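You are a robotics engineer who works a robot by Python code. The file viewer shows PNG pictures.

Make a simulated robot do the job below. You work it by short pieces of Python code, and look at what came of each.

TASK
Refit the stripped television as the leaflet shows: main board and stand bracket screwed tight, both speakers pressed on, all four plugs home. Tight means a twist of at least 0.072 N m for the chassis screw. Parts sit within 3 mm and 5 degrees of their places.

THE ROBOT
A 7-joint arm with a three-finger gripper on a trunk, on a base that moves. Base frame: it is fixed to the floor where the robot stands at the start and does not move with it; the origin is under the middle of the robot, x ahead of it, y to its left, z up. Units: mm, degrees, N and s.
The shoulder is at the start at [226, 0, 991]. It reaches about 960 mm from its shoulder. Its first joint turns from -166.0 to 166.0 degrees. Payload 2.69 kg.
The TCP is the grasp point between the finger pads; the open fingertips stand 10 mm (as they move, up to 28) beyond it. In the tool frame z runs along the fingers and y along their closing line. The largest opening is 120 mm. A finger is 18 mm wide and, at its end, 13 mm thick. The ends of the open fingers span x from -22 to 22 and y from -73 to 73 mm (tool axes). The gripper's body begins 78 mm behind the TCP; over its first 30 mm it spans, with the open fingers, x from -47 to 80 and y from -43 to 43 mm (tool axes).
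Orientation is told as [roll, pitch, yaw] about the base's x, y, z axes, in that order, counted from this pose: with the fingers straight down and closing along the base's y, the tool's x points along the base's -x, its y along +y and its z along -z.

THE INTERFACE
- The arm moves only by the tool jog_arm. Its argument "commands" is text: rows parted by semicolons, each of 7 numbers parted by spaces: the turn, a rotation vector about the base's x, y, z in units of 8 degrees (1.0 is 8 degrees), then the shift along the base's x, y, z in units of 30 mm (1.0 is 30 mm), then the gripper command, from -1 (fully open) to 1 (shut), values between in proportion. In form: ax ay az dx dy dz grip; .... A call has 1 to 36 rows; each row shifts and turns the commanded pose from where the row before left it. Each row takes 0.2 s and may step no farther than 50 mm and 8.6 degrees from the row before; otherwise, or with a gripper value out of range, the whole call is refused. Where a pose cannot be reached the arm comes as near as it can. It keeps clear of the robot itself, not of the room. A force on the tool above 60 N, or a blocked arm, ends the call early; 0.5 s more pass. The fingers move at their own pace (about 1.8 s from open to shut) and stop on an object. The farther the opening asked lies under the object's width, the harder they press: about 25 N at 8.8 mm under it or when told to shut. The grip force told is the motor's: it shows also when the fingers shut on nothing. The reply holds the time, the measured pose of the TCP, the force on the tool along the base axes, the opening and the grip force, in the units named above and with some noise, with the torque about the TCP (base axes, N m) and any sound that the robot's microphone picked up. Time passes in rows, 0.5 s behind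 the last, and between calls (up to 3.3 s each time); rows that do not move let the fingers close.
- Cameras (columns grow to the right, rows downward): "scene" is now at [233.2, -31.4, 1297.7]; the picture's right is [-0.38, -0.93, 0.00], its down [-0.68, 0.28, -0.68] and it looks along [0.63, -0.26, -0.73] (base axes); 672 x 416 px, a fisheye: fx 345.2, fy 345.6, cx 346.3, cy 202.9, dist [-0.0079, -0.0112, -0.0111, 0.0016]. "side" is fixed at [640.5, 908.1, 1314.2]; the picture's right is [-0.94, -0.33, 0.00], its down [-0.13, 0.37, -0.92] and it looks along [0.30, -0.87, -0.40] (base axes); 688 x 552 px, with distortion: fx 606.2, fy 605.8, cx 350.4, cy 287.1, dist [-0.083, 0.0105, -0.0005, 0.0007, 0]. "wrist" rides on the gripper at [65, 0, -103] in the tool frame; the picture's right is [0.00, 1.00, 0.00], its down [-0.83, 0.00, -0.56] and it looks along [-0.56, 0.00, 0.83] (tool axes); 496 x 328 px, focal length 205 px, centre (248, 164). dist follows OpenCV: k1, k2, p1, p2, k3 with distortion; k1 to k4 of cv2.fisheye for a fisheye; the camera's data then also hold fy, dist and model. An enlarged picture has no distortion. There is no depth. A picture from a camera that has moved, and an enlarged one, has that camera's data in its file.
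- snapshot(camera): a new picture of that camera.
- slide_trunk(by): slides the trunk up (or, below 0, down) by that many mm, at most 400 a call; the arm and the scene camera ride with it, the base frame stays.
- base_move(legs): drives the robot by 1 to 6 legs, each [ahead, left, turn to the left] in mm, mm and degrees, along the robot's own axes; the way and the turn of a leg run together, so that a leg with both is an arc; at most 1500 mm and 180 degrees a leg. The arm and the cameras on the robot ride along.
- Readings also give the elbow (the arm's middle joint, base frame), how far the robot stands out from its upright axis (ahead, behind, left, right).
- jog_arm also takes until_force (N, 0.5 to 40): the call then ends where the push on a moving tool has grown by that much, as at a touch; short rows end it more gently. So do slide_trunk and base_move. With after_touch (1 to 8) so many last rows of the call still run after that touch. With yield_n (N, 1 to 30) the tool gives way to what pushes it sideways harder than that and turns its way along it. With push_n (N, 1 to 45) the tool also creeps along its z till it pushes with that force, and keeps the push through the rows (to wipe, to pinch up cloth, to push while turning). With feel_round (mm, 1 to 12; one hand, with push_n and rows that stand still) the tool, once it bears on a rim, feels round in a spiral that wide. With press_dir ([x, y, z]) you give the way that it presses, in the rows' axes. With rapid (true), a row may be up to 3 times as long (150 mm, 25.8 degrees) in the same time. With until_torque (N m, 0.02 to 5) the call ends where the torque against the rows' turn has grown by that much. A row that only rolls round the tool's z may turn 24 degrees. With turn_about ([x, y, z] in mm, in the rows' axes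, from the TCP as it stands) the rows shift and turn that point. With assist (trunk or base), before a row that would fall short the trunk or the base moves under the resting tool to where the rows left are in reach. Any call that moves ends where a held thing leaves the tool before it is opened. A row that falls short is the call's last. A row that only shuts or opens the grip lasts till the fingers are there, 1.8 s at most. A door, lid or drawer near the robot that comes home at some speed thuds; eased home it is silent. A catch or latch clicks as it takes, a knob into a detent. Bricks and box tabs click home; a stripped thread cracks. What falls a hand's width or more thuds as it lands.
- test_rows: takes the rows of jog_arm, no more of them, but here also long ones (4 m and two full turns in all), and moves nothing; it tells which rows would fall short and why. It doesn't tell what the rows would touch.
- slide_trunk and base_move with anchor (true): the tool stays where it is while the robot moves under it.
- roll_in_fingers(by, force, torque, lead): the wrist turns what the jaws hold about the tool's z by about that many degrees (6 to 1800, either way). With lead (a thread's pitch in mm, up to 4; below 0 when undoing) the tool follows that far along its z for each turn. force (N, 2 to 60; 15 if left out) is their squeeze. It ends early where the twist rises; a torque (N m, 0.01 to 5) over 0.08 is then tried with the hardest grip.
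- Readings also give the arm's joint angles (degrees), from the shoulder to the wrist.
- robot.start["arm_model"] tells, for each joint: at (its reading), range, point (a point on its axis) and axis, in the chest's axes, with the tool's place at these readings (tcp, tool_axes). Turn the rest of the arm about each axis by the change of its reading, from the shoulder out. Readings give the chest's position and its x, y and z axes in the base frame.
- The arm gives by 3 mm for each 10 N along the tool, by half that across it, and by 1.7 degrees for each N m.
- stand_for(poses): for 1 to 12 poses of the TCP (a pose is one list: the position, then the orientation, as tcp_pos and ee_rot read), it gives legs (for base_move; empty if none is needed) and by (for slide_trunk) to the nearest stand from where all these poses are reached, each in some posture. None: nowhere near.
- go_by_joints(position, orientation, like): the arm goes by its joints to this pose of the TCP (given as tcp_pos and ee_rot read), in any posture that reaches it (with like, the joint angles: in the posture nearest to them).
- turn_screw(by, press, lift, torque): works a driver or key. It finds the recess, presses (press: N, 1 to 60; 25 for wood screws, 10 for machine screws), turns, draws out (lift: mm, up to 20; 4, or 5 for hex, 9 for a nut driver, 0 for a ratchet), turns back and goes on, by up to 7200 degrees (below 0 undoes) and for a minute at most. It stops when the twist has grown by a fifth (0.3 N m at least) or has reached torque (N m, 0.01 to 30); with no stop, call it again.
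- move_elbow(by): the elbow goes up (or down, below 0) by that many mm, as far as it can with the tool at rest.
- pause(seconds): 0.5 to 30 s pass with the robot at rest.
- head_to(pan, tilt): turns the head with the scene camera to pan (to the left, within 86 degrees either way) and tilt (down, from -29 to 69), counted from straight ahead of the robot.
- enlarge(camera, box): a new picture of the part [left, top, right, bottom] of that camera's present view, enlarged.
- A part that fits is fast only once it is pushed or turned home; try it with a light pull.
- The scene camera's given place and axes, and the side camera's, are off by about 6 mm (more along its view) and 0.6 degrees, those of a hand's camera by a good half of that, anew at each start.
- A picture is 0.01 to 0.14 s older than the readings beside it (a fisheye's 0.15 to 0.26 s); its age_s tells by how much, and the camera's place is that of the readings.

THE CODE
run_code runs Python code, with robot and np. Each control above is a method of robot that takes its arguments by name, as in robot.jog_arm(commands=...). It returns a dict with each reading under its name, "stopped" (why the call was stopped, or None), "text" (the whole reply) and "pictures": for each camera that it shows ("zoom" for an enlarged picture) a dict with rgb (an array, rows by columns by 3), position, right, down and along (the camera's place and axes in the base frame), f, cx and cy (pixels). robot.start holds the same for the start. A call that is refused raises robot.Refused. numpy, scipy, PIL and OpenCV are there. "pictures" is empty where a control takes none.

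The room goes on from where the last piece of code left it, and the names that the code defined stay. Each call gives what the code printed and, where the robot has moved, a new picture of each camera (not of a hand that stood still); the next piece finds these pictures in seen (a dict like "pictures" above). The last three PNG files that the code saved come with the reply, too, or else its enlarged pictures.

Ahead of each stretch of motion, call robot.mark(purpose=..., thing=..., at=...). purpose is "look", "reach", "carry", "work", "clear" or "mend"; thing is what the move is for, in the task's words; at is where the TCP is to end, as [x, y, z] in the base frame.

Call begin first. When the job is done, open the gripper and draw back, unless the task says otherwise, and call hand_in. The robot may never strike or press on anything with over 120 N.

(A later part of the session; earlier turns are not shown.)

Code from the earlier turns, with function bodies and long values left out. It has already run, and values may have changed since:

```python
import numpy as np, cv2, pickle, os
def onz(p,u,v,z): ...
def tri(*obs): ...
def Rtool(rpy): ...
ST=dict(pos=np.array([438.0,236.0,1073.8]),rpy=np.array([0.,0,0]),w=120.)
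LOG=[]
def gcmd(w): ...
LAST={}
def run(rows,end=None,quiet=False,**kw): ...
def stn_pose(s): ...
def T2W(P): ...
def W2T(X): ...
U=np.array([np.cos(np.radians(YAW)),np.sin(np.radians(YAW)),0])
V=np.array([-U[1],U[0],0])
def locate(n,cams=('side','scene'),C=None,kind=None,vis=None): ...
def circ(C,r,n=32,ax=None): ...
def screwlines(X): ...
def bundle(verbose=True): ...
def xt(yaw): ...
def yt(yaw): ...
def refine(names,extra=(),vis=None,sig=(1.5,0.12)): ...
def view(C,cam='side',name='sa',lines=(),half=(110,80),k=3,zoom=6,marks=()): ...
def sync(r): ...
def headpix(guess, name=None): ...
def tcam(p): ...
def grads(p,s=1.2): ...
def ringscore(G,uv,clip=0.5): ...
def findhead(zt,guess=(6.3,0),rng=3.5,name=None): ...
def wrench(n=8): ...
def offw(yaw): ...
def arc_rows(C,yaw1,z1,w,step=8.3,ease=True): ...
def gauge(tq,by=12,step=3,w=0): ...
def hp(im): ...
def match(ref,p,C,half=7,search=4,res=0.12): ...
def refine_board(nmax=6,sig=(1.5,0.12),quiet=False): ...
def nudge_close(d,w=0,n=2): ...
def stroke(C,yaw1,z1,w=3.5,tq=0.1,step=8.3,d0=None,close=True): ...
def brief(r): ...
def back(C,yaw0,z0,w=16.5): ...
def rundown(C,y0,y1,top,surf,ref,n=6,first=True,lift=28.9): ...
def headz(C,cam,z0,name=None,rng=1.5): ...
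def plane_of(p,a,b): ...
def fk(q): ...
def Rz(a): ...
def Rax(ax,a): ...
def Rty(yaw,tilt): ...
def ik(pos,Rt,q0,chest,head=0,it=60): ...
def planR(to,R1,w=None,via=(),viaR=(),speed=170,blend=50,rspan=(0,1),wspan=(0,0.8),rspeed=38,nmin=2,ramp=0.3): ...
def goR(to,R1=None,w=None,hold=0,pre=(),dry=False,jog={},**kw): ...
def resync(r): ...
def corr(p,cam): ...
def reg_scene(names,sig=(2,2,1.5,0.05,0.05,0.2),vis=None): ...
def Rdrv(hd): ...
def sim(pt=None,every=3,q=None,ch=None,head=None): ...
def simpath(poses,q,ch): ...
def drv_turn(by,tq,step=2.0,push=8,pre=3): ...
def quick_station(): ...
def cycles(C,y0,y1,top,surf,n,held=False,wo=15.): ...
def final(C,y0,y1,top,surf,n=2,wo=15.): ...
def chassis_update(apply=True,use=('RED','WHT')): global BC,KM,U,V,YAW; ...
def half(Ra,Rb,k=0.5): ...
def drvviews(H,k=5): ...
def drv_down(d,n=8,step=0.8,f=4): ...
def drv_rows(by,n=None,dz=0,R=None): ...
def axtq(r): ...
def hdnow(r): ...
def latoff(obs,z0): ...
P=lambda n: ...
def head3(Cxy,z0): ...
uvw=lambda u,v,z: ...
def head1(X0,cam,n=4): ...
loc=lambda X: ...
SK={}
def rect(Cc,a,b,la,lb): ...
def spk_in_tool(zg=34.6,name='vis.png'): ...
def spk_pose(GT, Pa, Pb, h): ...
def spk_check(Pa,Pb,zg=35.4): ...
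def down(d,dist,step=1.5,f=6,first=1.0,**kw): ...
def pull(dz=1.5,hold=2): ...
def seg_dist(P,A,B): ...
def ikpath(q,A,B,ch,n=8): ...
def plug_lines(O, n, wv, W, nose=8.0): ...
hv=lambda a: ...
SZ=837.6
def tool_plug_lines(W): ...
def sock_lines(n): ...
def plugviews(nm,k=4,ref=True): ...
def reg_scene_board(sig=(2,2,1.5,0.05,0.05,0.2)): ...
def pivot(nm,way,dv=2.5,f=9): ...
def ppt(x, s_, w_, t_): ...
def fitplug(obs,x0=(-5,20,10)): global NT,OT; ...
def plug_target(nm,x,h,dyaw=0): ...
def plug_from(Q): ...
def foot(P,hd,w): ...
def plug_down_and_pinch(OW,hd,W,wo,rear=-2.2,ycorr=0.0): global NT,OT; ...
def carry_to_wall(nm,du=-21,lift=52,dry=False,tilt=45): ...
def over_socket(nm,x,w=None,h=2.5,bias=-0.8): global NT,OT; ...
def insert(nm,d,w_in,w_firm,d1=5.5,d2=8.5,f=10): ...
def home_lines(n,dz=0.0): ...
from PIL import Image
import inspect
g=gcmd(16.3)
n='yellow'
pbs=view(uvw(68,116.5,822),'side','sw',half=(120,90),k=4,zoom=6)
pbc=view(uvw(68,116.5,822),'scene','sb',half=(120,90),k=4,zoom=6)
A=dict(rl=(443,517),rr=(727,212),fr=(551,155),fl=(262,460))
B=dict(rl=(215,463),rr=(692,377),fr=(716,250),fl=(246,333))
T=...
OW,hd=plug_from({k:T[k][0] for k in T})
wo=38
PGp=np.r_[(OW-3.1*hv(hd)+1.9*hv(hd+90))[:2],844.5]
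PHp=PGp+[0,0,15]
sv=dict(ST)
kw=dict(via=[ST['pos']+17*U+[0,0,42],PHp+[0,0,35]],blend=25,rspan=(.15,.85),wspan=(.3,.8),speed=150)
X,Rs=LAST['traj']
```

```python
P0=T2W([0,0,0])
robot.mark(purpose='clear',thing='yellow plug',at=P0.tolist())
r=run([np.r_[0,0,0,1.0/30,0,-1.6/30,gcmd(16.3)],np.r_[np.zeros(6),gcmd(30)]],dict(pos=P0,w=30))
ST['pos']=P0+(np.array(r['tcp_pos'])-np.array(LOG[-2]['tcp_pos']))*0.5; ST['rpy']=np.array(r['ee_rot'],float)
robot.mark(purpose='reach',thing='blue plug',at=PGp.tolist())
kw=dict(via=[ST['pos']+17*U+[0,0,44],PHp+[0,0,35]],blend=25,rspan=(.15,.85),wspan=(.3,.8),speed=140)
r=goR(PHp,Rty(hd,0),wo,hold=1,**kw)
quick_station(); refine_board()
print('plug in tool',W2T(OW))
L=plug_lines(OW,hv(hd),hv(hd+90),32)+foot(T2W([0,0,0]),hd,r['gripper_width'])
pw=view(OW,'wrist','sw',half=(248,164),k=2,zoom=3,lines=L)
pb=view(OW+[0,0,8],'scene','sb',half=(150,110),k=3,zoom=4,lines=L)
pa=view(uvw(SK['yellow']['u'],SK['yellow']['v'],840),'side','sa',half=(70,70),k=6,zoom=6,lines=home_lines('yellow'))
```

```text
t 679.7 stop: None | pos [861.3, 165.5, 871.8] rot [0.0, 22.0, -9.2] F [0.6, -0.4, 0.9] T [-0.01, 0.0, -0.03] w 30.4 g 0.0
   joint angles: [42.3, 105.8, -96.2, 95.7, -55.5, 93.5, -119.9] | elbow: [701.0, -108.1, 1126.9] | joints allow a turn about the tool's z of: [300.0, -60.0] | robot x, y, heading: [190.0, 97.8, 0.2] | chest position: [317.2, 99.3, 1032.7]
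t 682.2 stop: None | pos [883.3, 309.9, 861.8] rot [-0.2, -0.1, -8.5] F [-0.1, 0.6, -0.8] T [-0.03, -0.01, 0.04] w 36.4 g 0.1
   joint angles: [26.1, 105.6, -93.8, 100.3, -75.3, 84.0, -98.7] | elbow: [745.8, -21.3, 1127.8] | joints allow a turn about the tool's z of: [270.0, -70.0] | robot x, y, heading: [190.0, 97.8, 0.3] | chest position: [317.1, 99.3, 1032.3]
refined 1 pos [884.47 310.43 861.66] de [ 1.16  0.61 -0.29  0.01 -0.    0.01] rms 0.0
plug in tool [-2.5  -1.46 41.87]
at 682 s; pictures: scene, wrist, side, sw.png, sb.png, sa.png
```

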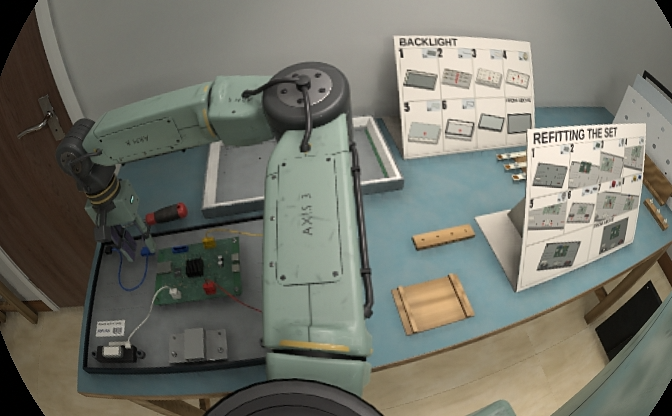

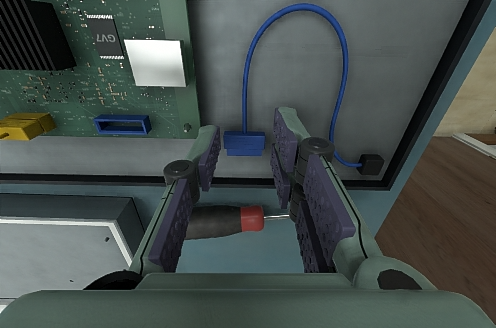

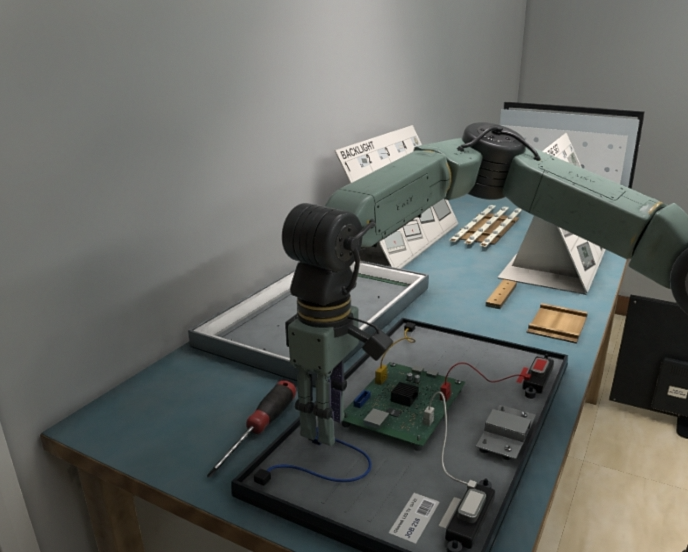

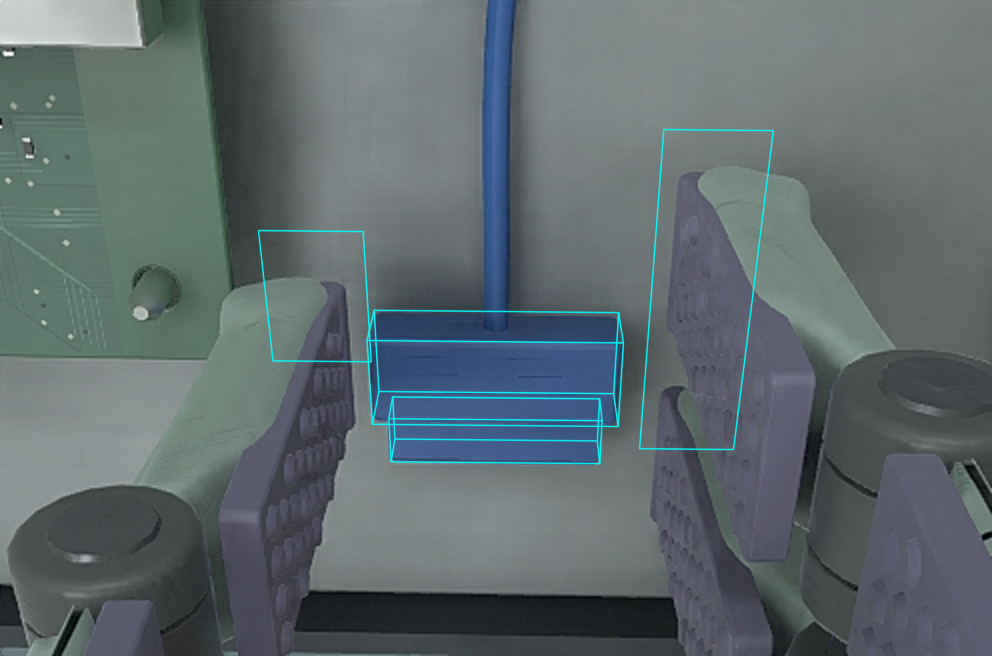

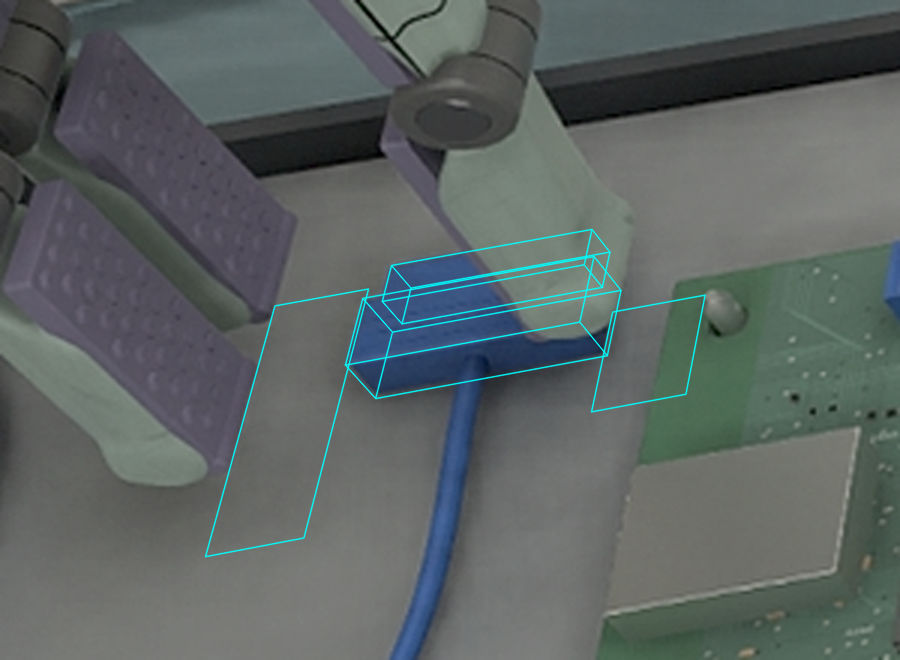

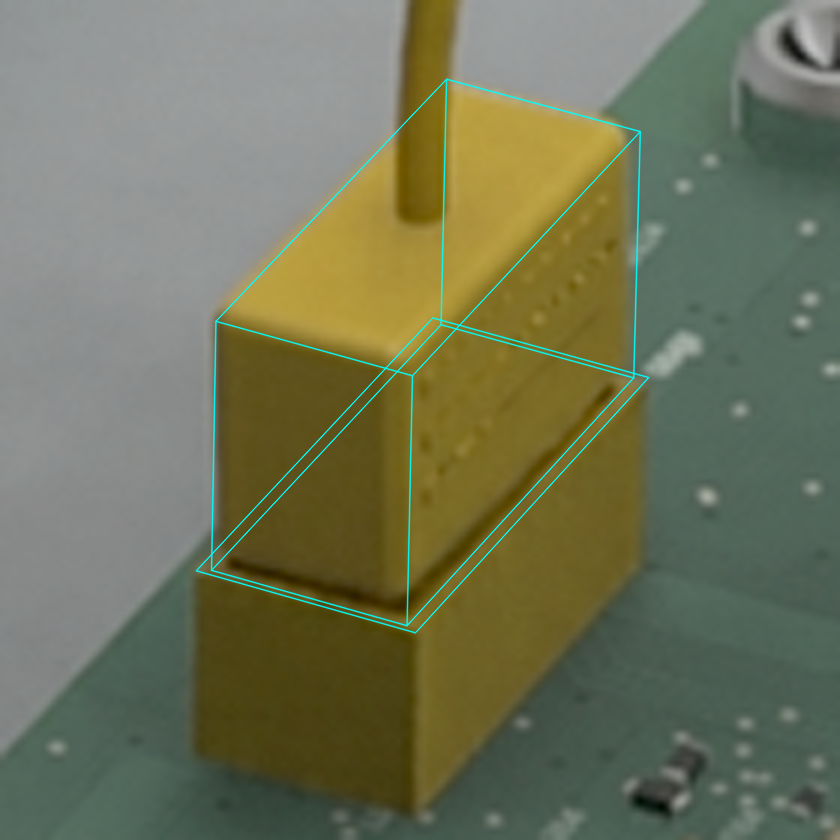

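```python
ST['w']=36.4; ST['pos']=T2W([0,0,0])
e=W2T(OW)-[-3.1,-1.3,24.55]; d=Rtool(ST['rpy'])@e; print(d)
g=gcmd(36.4)
r=run([np.r_[0,0,0,np.r_[d[:2],d[2]/5]/30,g]]+[np.r_[0,0,0,0,0,d[2]/5/30,g]]*4,dict(pos=ST['pos']+d),until_force=5)
quick_station(); refine_board()
print('plug in tool',W2T(OW))
L=plug_lines(OW,hv(hd),hv(hd+90),32)
pw=view(OW,'wrist','sw',half=(248,164),k=2,zoom=3,lines=L)
pb=view(OW+[0,0,8],'scene','sb',half=(150,110),k=3,zoom=4,lines=L)
```

```text
[ -0.62  -0.07 -17.32]
t 683.6 stop: None | pos [882.0, 310.3, 845.1] rot [-0.2, -0.1, -8.5] F [0.3, 0.2, 0.2] T [-0.01, 0.0, 0.01] w 36.4 g 0.1
   joint angles: [26.1, 104.4, -95.2, 101.0, -76.7, 82.6, -98.2] | elbow: [748.7, -22.4, 1121.5] | joints allow a turn about the tool's z of: [270.0, -70.0] | robot x, y, heading: [190.0, 97.8, 0.3] | chest position: [317.2, 99.3, 1032.3]
refined 1 pos [883.23 309.82 844.34] de [ 0.6   0.4  -0.25  0.   -0.    0.01] rms 0.0
plug in tool [-3.63 -0.79 24.55]
at 684 s; pictures: scene, wrist, side, sw.png, sb.png
```

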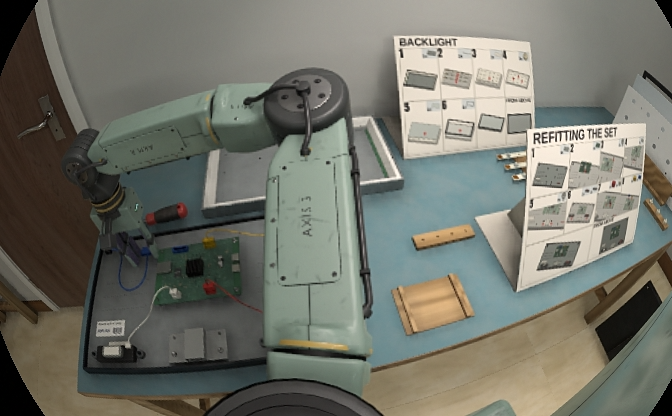

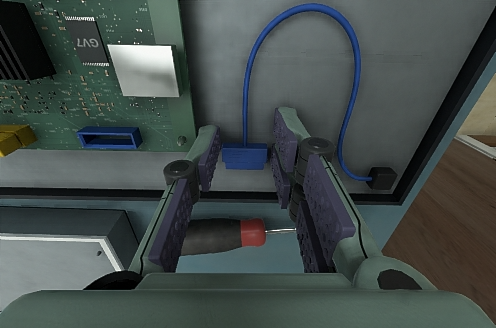

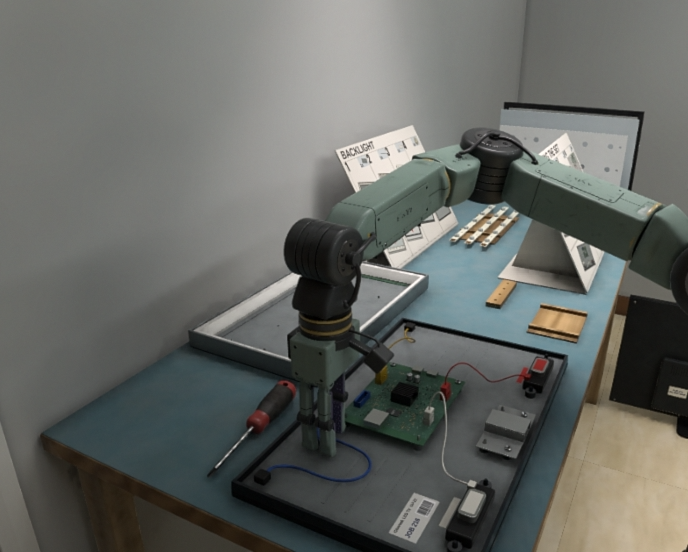

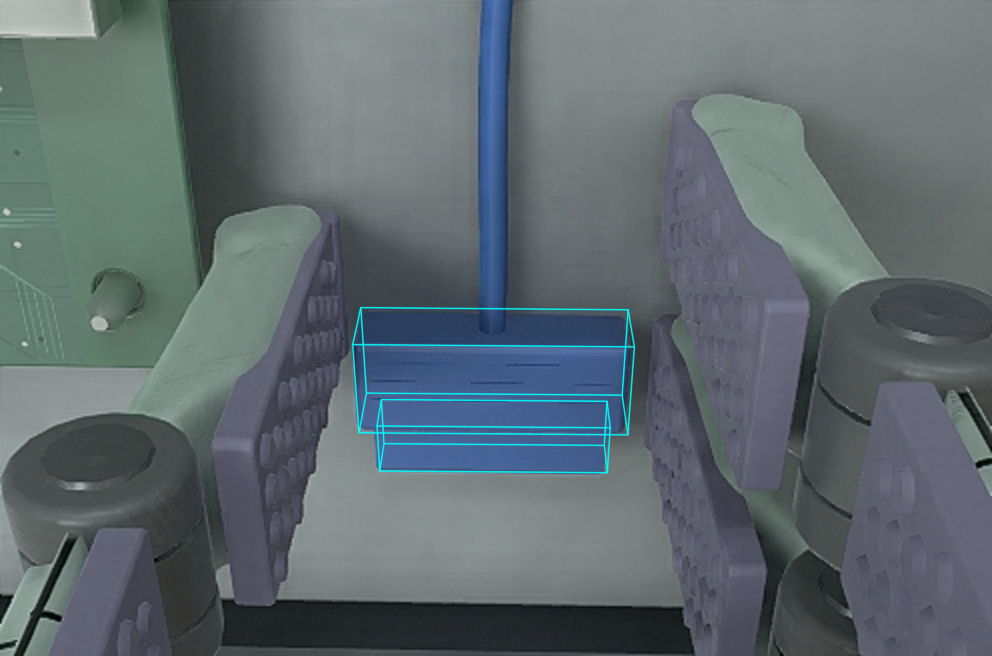

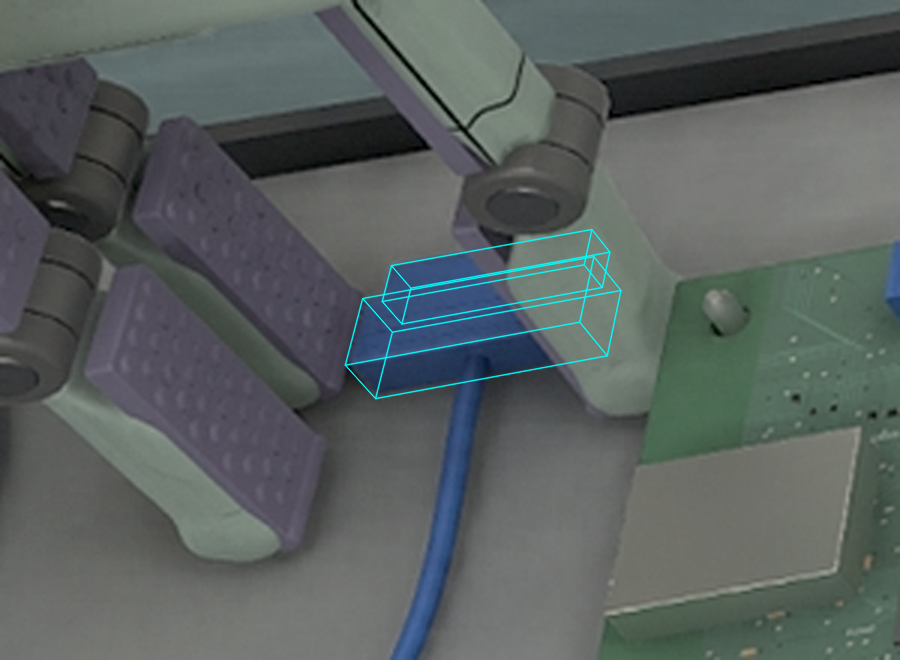

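```python
d=0.7*hv(hd)-0.4*hv(hd+90)
r=run([np.r_[0,0,0,d/30,gcmd(33.2)],np.r_[np.zeros(6),gcmd(29.7)],np.r_[np.zeros(6),gcmd(29.7)]],dict(pos=ST['pos']+d,w=29.7))
quick_station(); refine_board()
nm='blue'; s=SK[nm]; OT=W2T(OW); print(OT); OT[1]=0; NT=np.array([-1.,0,0])
pw=view(OW,'wrist','sw',half=(248,164),k=2,zoom=4,lines=tool_plug_lines(32))
carry_to_wall('blue',du=-21,lift=44,dry=True)
```

```text
t 684.8 stop: None | pos [882.3, 309.2, 844.8] rot [-0.2, -0.1, -8.5] F [0.1, -0.8, 0.0] T [0.02, 0.01, 0.0] w 31.9 g 6.0
   mean force: [0.0, 0.16, -0.03] | joint angles: [26.1, 104.4, -95.2, 100.9, -76.8, 82.6, -98.3] | elbow: [748.7, -22.4, 1121.5] | joints allow a turn about the tool's z of: [270.0, -70.0] | robot x, y, heading: [190.0, 97.8, 0.3] | chest position: [317.2, 99.3, 1032.3]
refined 1 pos [884.17 309.26 844.15] de [ 0.74  0.37 -0.18  0.   -0.    0.01] rms 0.0
[-2.61 -0.36 24.35]
[ 80. 139. 816.] [ 81. 117. 817.] [ 36. 138. 816.]
[ 80. 139. 818.] [ 81. 117. 819.] [ 36. 138. 818.]
[ 80. 139. 825.] [ 81. 117. 826.] [ 36. 138. 825.]
[ 79. 139. 836.] [ 79. 117. 837.] [ 35. 138. 838.]
[ 75. 135. 847.] [ 75. 113. 848.] [ 31. 135. 855.]
[ 68. 124. 854.] [ 69. 102. 855.] [ 26. 124. 866.]
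[ 61. 110. 854.] [ 62.  88. 855.] [ 21. 109. 871.]
[ 54.  95. 853.] [ 54.  73. 854.] [ 16.  95. 875.]
[ 46.  81. 853.] [ 47.  59. 854.] [ 11.  81. 880.]
[ 39.  67. 850.] [ 40.  45. 851.] [  8.  67. 881.]
[ 37.  59. 842.] [ 38.  37. 842.] [  6.  59. 873.]
[ 37.  59. 835.] [ 38.  37. 836.] [  6.  59. 866.]
[ 37.  59. 833.] [ 38.  37. 834.] [  6.  59. 864.]
0 q [ 26. 104. -95. 101. -77.  83. -98.] e 0.0 el [ 747.  -22. 1119.] wr [ 884.  310. 1080.] tcp [884. 309. 844.] 
4 q [  26.  104.  -92.   93.  -67.   90. -105.] e 0.0 el [ 748.  -17. 1120.] wr [ 921.  301. 1111.] tcp [883. 306. 879.] 
8 q [  27.   99.  -94.   78.  -47.  105. -116.] e 0.0 el [ 752.  -27. 1085.] wr [1004.  232. 1075.] tcp [863. 254. 888.] 
12 q [  28.   96.  -97.   76.  -44.  109. -118.] e 0.0 el [ 751.  -35. 1064.] wr [1019.  207. 1035.] tcp [854. 233. 869.] 
12 every row is in reach
at 685 s; pictures: scene, wrist, side, sw.png
```

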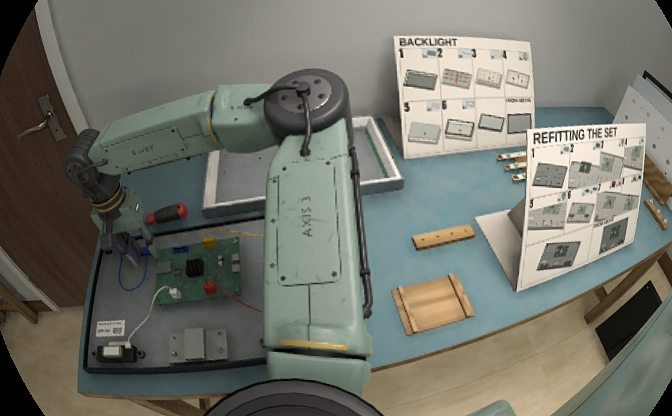

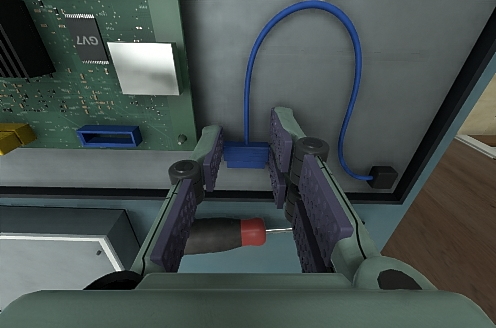

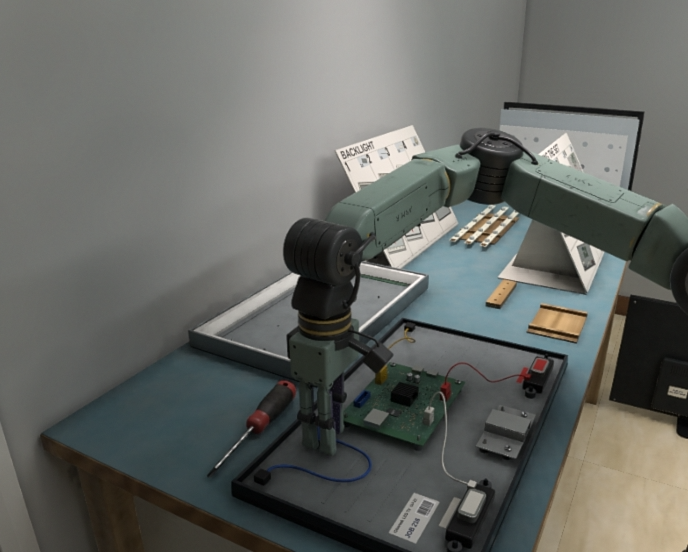

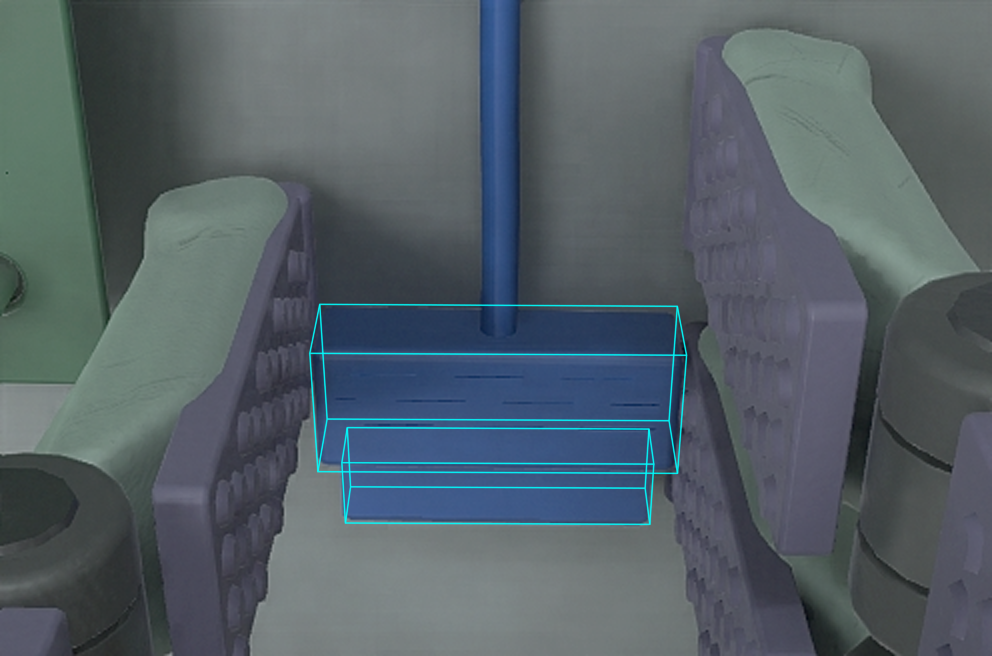

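```python
OT=np.array([-2.8,0,24.35])
r=carry_to_wall('blue',du=-21,lift=44)
pw,pa,pb=plugviews('blue')
```

```text
t 687.5 stop: None | pos [852.1, 235.1, 868.5] rot [-0.1, 45.0, -9.3] F [0.4, -0.8, -0.5] T [0.0, 0.0, -0.03] w 31.9 g 5.6
   joint angles: [27.4, 97.8, -99.8, 76.5, -41.8, 106.9, -119.7] | elbow: [751.8, -31.3, 1077.0] | joints allow a turn about the tool's z of: [320.0, -60.0] | robot x, y, heading: [190.0, 97.8, 0.3] | chest position: [317.1, 99.3, 1035.3]
refined 4 pos [854.17 233.99 868.92] de [ 1.84 -0.46  0.4   0.03  0.02  0.08] rms 0.03
P [-21.49   3.56 847.37] tip [-10.5    3.58  -2.02]
at 688 s; pictures: scene, wrist, side, sw.png, sa.png, sb.png
```

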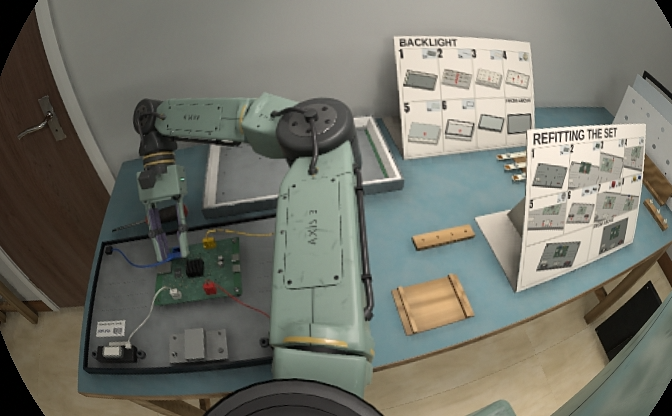

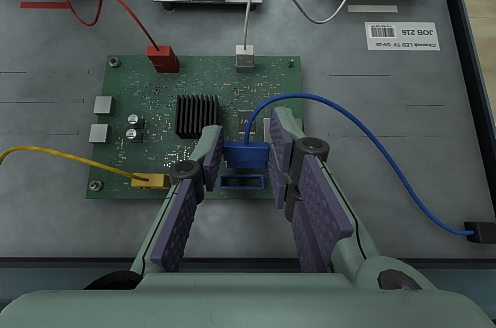

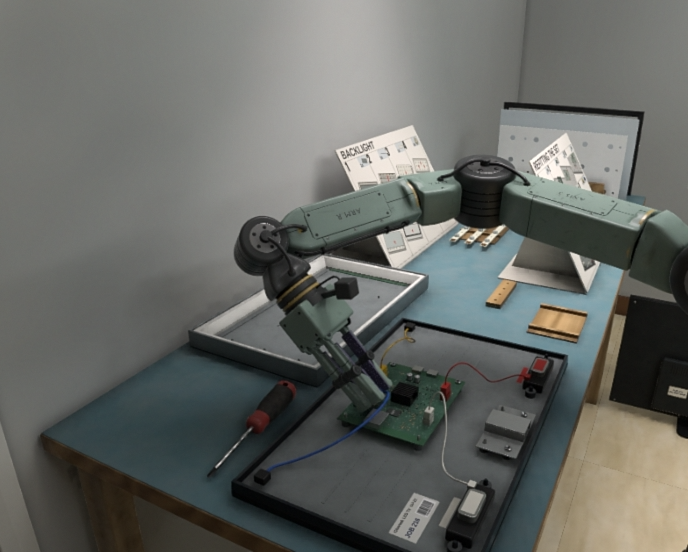

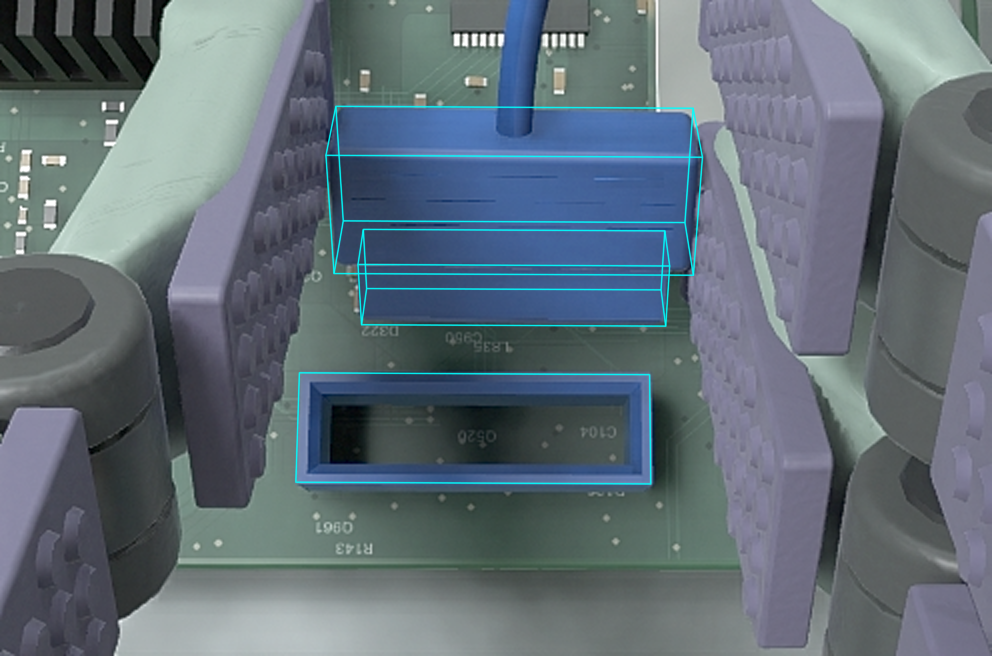

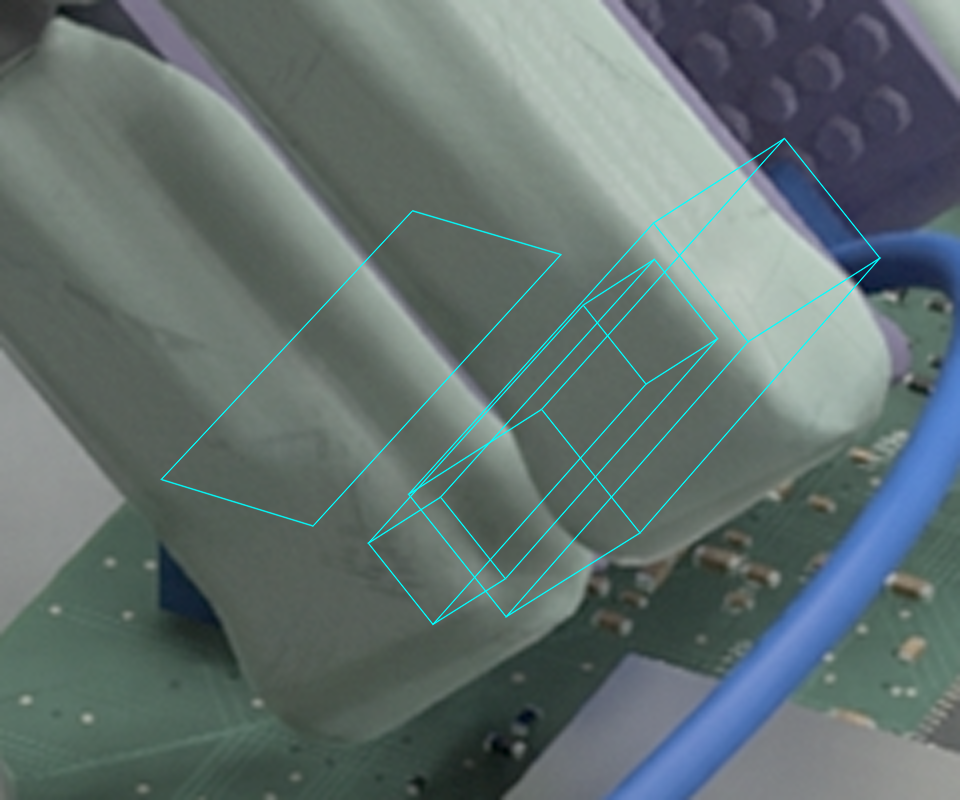

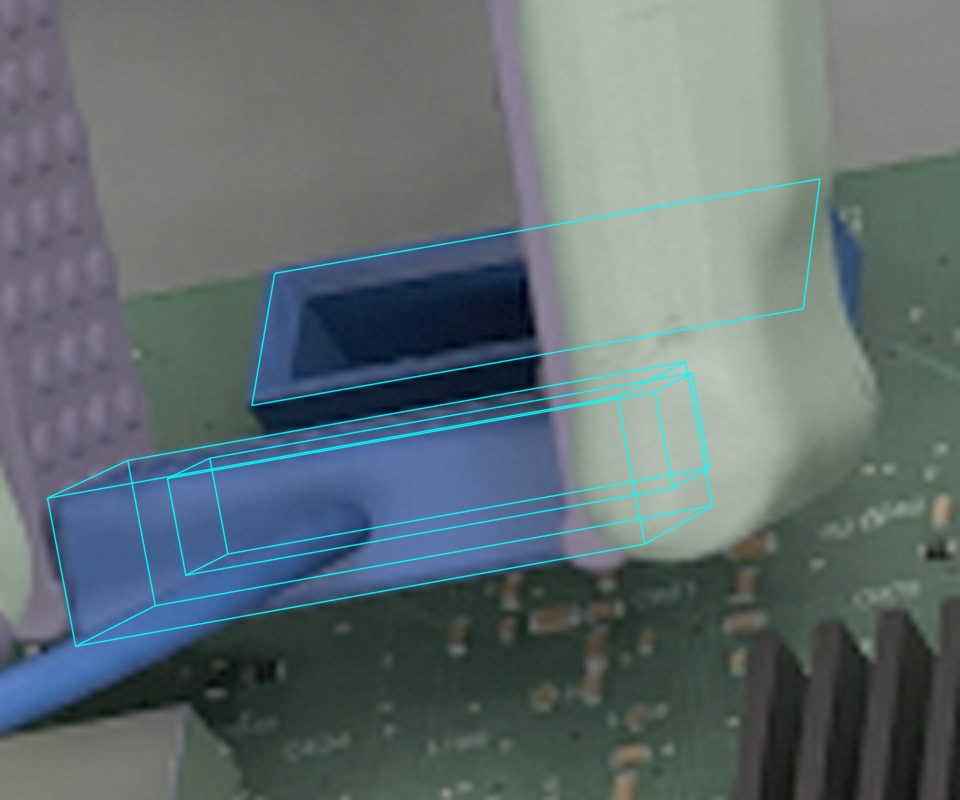

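```python
ST['rpy']=np.array(LOG[-1]['ee_rot'],float)
WAYB=[(-18.5,844.8,45),(-15.5,844.7,45),(-12.7,845.6,44),(-11.0,846.4,40),(-9.9,847,34),(-9.2,847.3,27),(-8.8,847.3,20),(-8.5,847.3,13),(-8.3,847.3,6)]
r=pivot('blue',WAYB)
pw,pa,pb=plugviews('blue')
M=T2W([-5,0,28])
pa=view(M+10*V,'side','sa',half=(70,60),k=7,zoom=6)
pw=view(M,'wrist','sw',half=(190,90),k=3,zoom=6)
im=np.array(Image.open('sa.png').convert('RGB')).astype(float); Image.fromarray(np.clip(im*2,0,255).astype('uint8')).save('sa.png')
```

```text
t 689.8 stop: None | pos [848.9, 233.5, 870.7] rot [0.1, 6.2, -8.6] F [-2.9, -1.1, -0.4] T [-0.03, 0.12, -0.03] w 31.9 g 6.2
   joint angles: [39.0, 109.4, -93.5, 108.2, -66.4, 82.5, -105.0] | elbow: [705.7, -87.4, 1151.7] | joints allow a turn about the tool's z of: [280.0, -70.0] | robot x, y, heading: [190.0, 97.8, 0.3] | chest position: [317.3, 99.7, 1033.8]
refined 2 pos [850.21 233.37 870.3 ] de [ 0.73  0.31  0.05  0.   -0.   -0.33] rms 0.03
P [ -9.08   2.36 845.92] tip [6.87 2.44 6.04]
at 690 s; pictures: scene, wrist, side, sb.png, sw.png, sa.png
```

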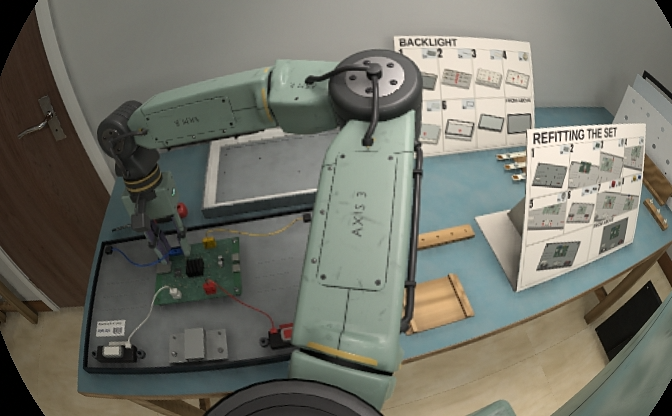

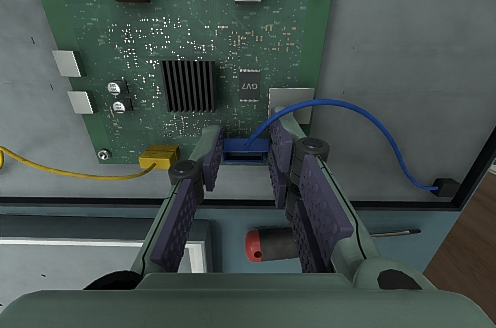

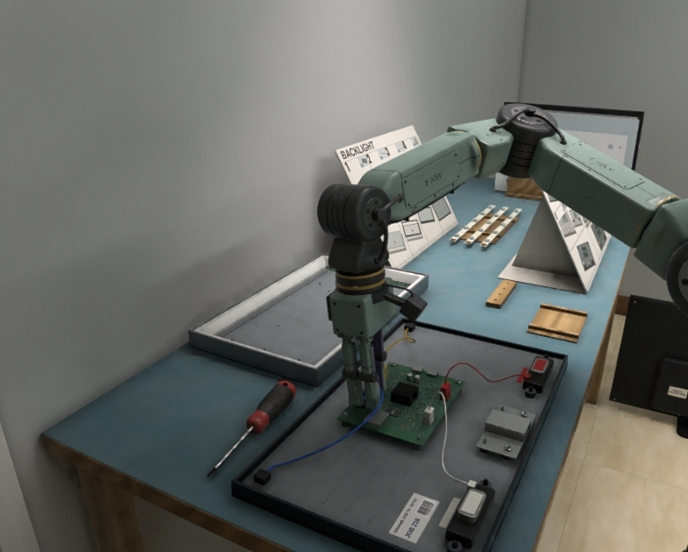

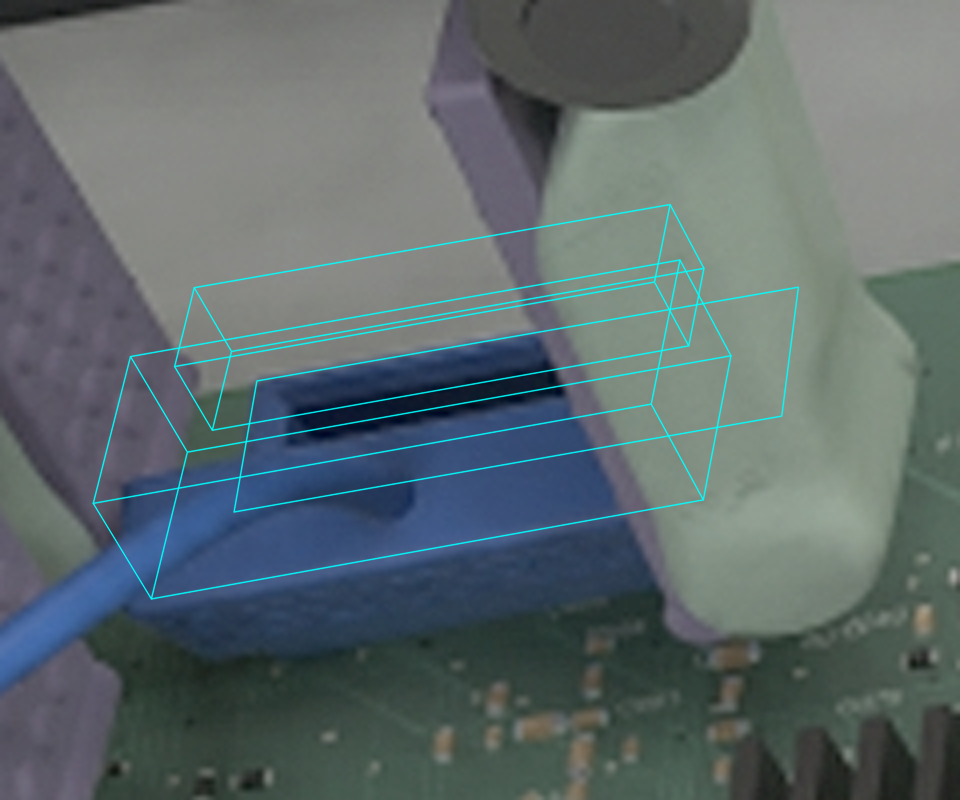

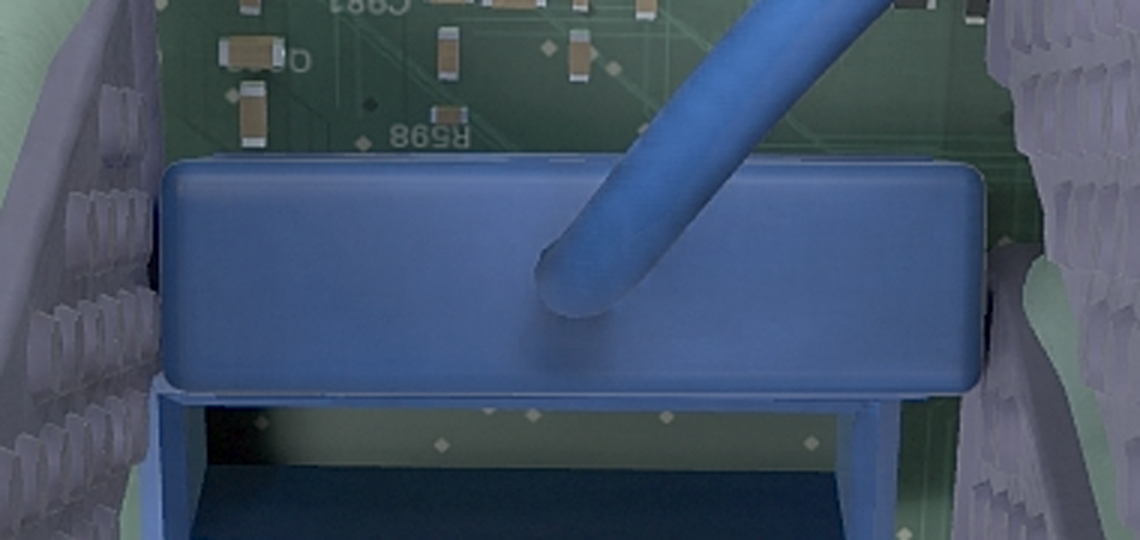

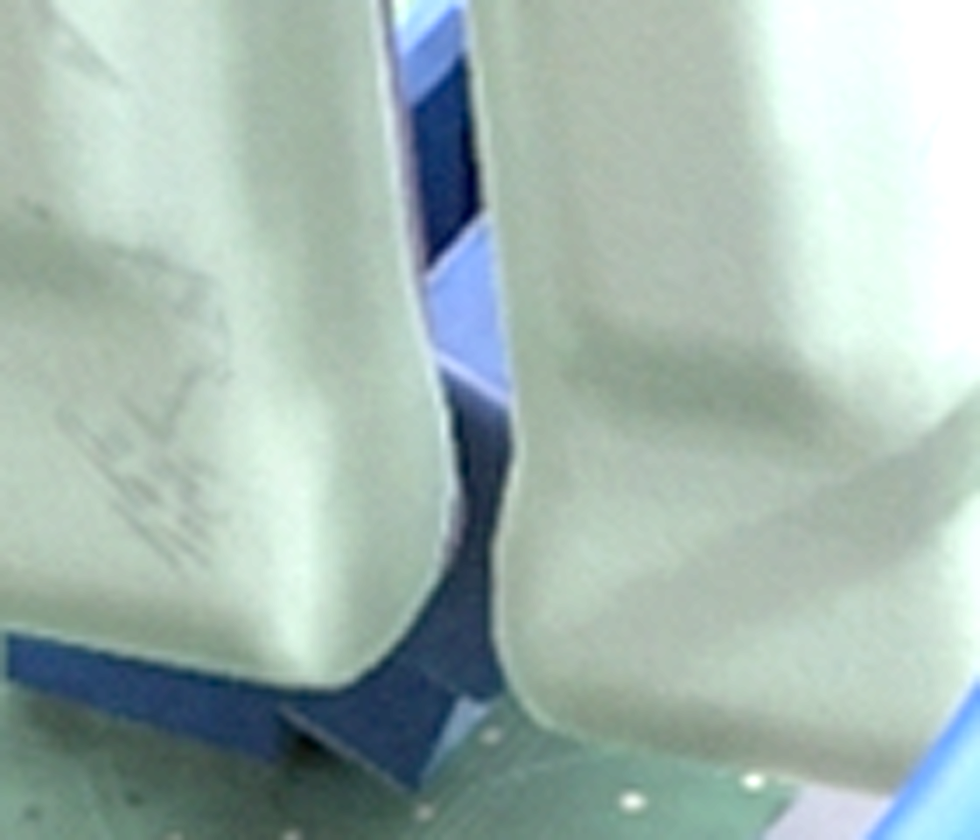

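```python
x=fitplug([(pw,(0.15,0,4.35),(None,164)),(pw,(0.1,0,-4.5),(None,392)),(pw,(11.6,0,4.5),(None,158)),(pa,(11.8,15.8,4.3),(492,700)),(pa,(19.5,14,2.8),(415,792)),(pa,(19.5,14,-2.8),(280,712))])
print(loc(T2W(ppt(x,12,0,-4.5)))-[s['u'],s['v'],SZ], loc(T2W(ppt(x,19.5,0,-2.8)))-[s['u'],s['v'],SZ])
pw,pa,pb=plugviews('blue',ref=False)
```

```text
fit [-1.95 21.77 23.81] res [-0.04  0.08 -0.53 -0.05 -0.51 -0.09  0.26 -0.32  0.05] body centre [-4.37  0.   27.26]
[-5.66  2.38  0.78] [-5.01  2.39 -6.89]
P [ -9.08   2.36 845.92] tip [-7.53  2.37 -8.21]
at 690 s; pictures: sw.png, sa.png, sb.png
```

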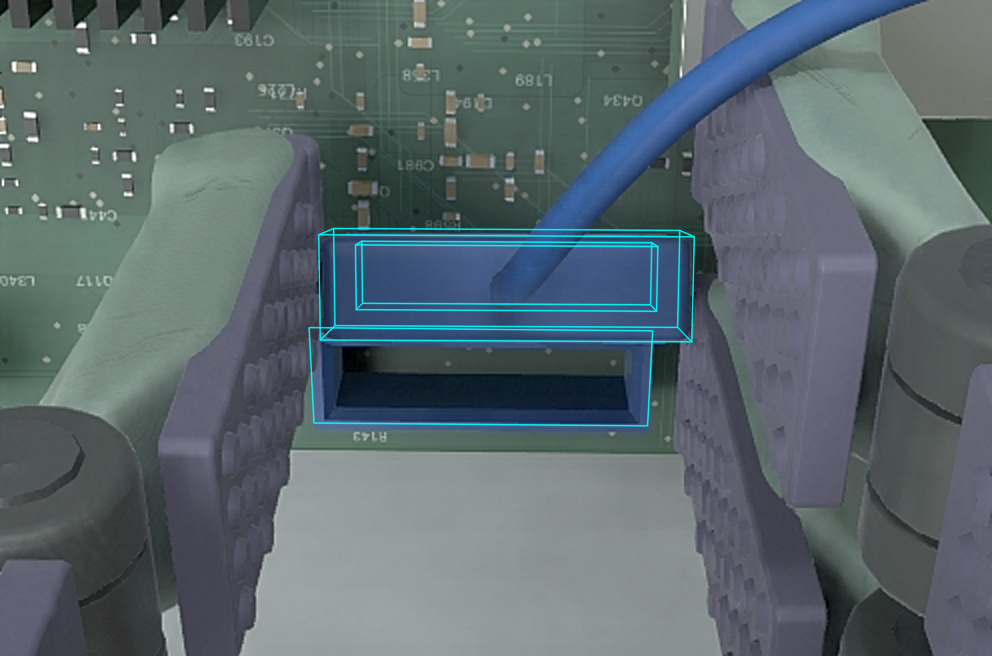

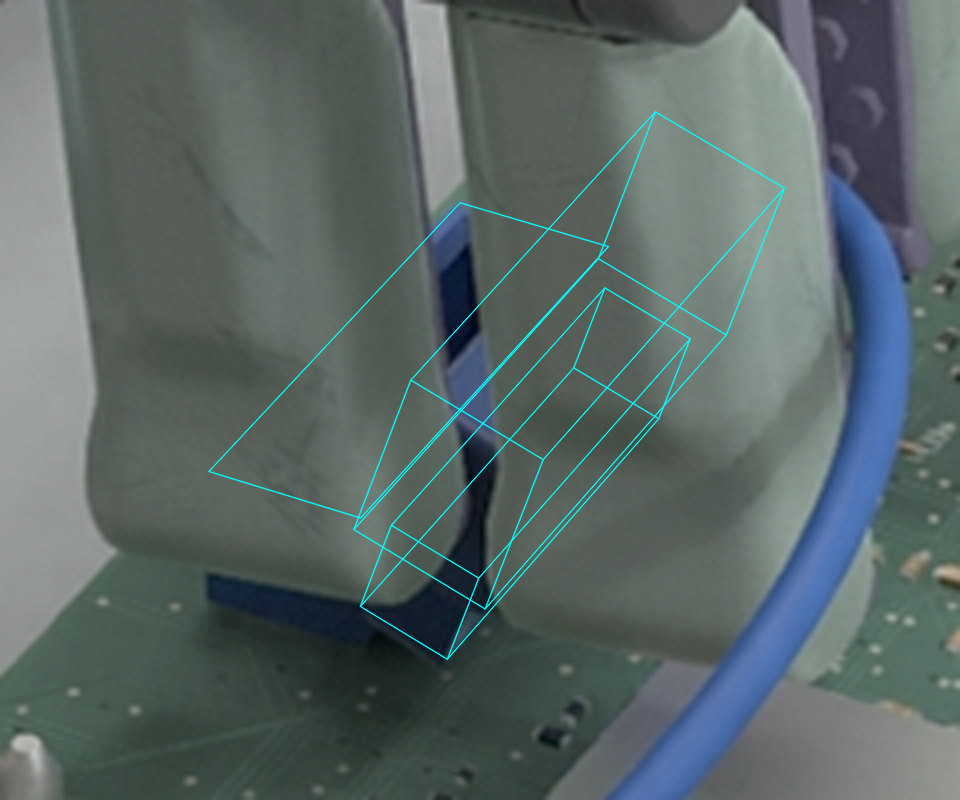

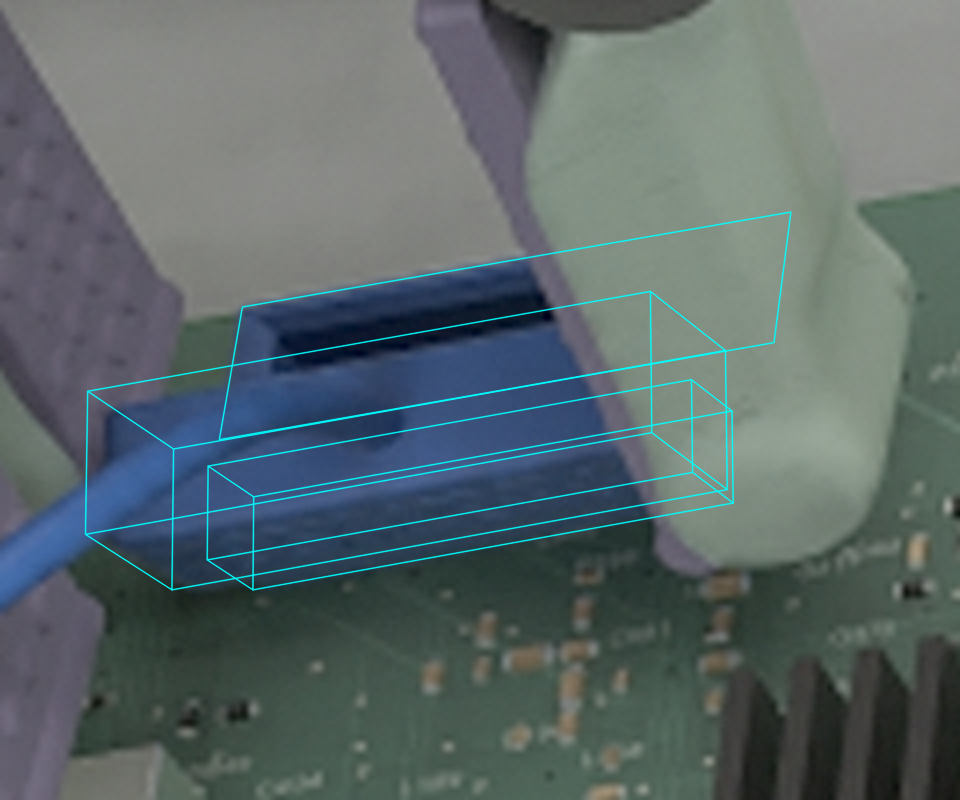

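```python
r=over_socket('blue',x,w=None,bias=-0.4)
pw,pa,pb=plugviews('blue')
```

```text
t 691.5 stop: None | pos [870.3, 227.7, 880.7] rot [0.0, 23.8, -9.1] F [0.7, -0.2, 0.1] T [0.01, -0.01, 0.01] w 31.9 g 6.1
   joint angles: [33.4, 103.7, -94.6, 89.7, -54.8, 95.9, -115.4] | elbow: [732.1, -66.5, 1116.6] | joints allow a turn about the tool's z of: [300.0, -60.0] | robot x, y, heading: [190.0, 97.8, 0.3] | chest position: [317.4, 99.8, 1033.8]
no patch
P [  3.71  -0.64 856.09] tip [ 0.19 -0.6   2.27]
at 692 s; pictures: scene, wrist, side, sw.png, sa.png, sb.png
```

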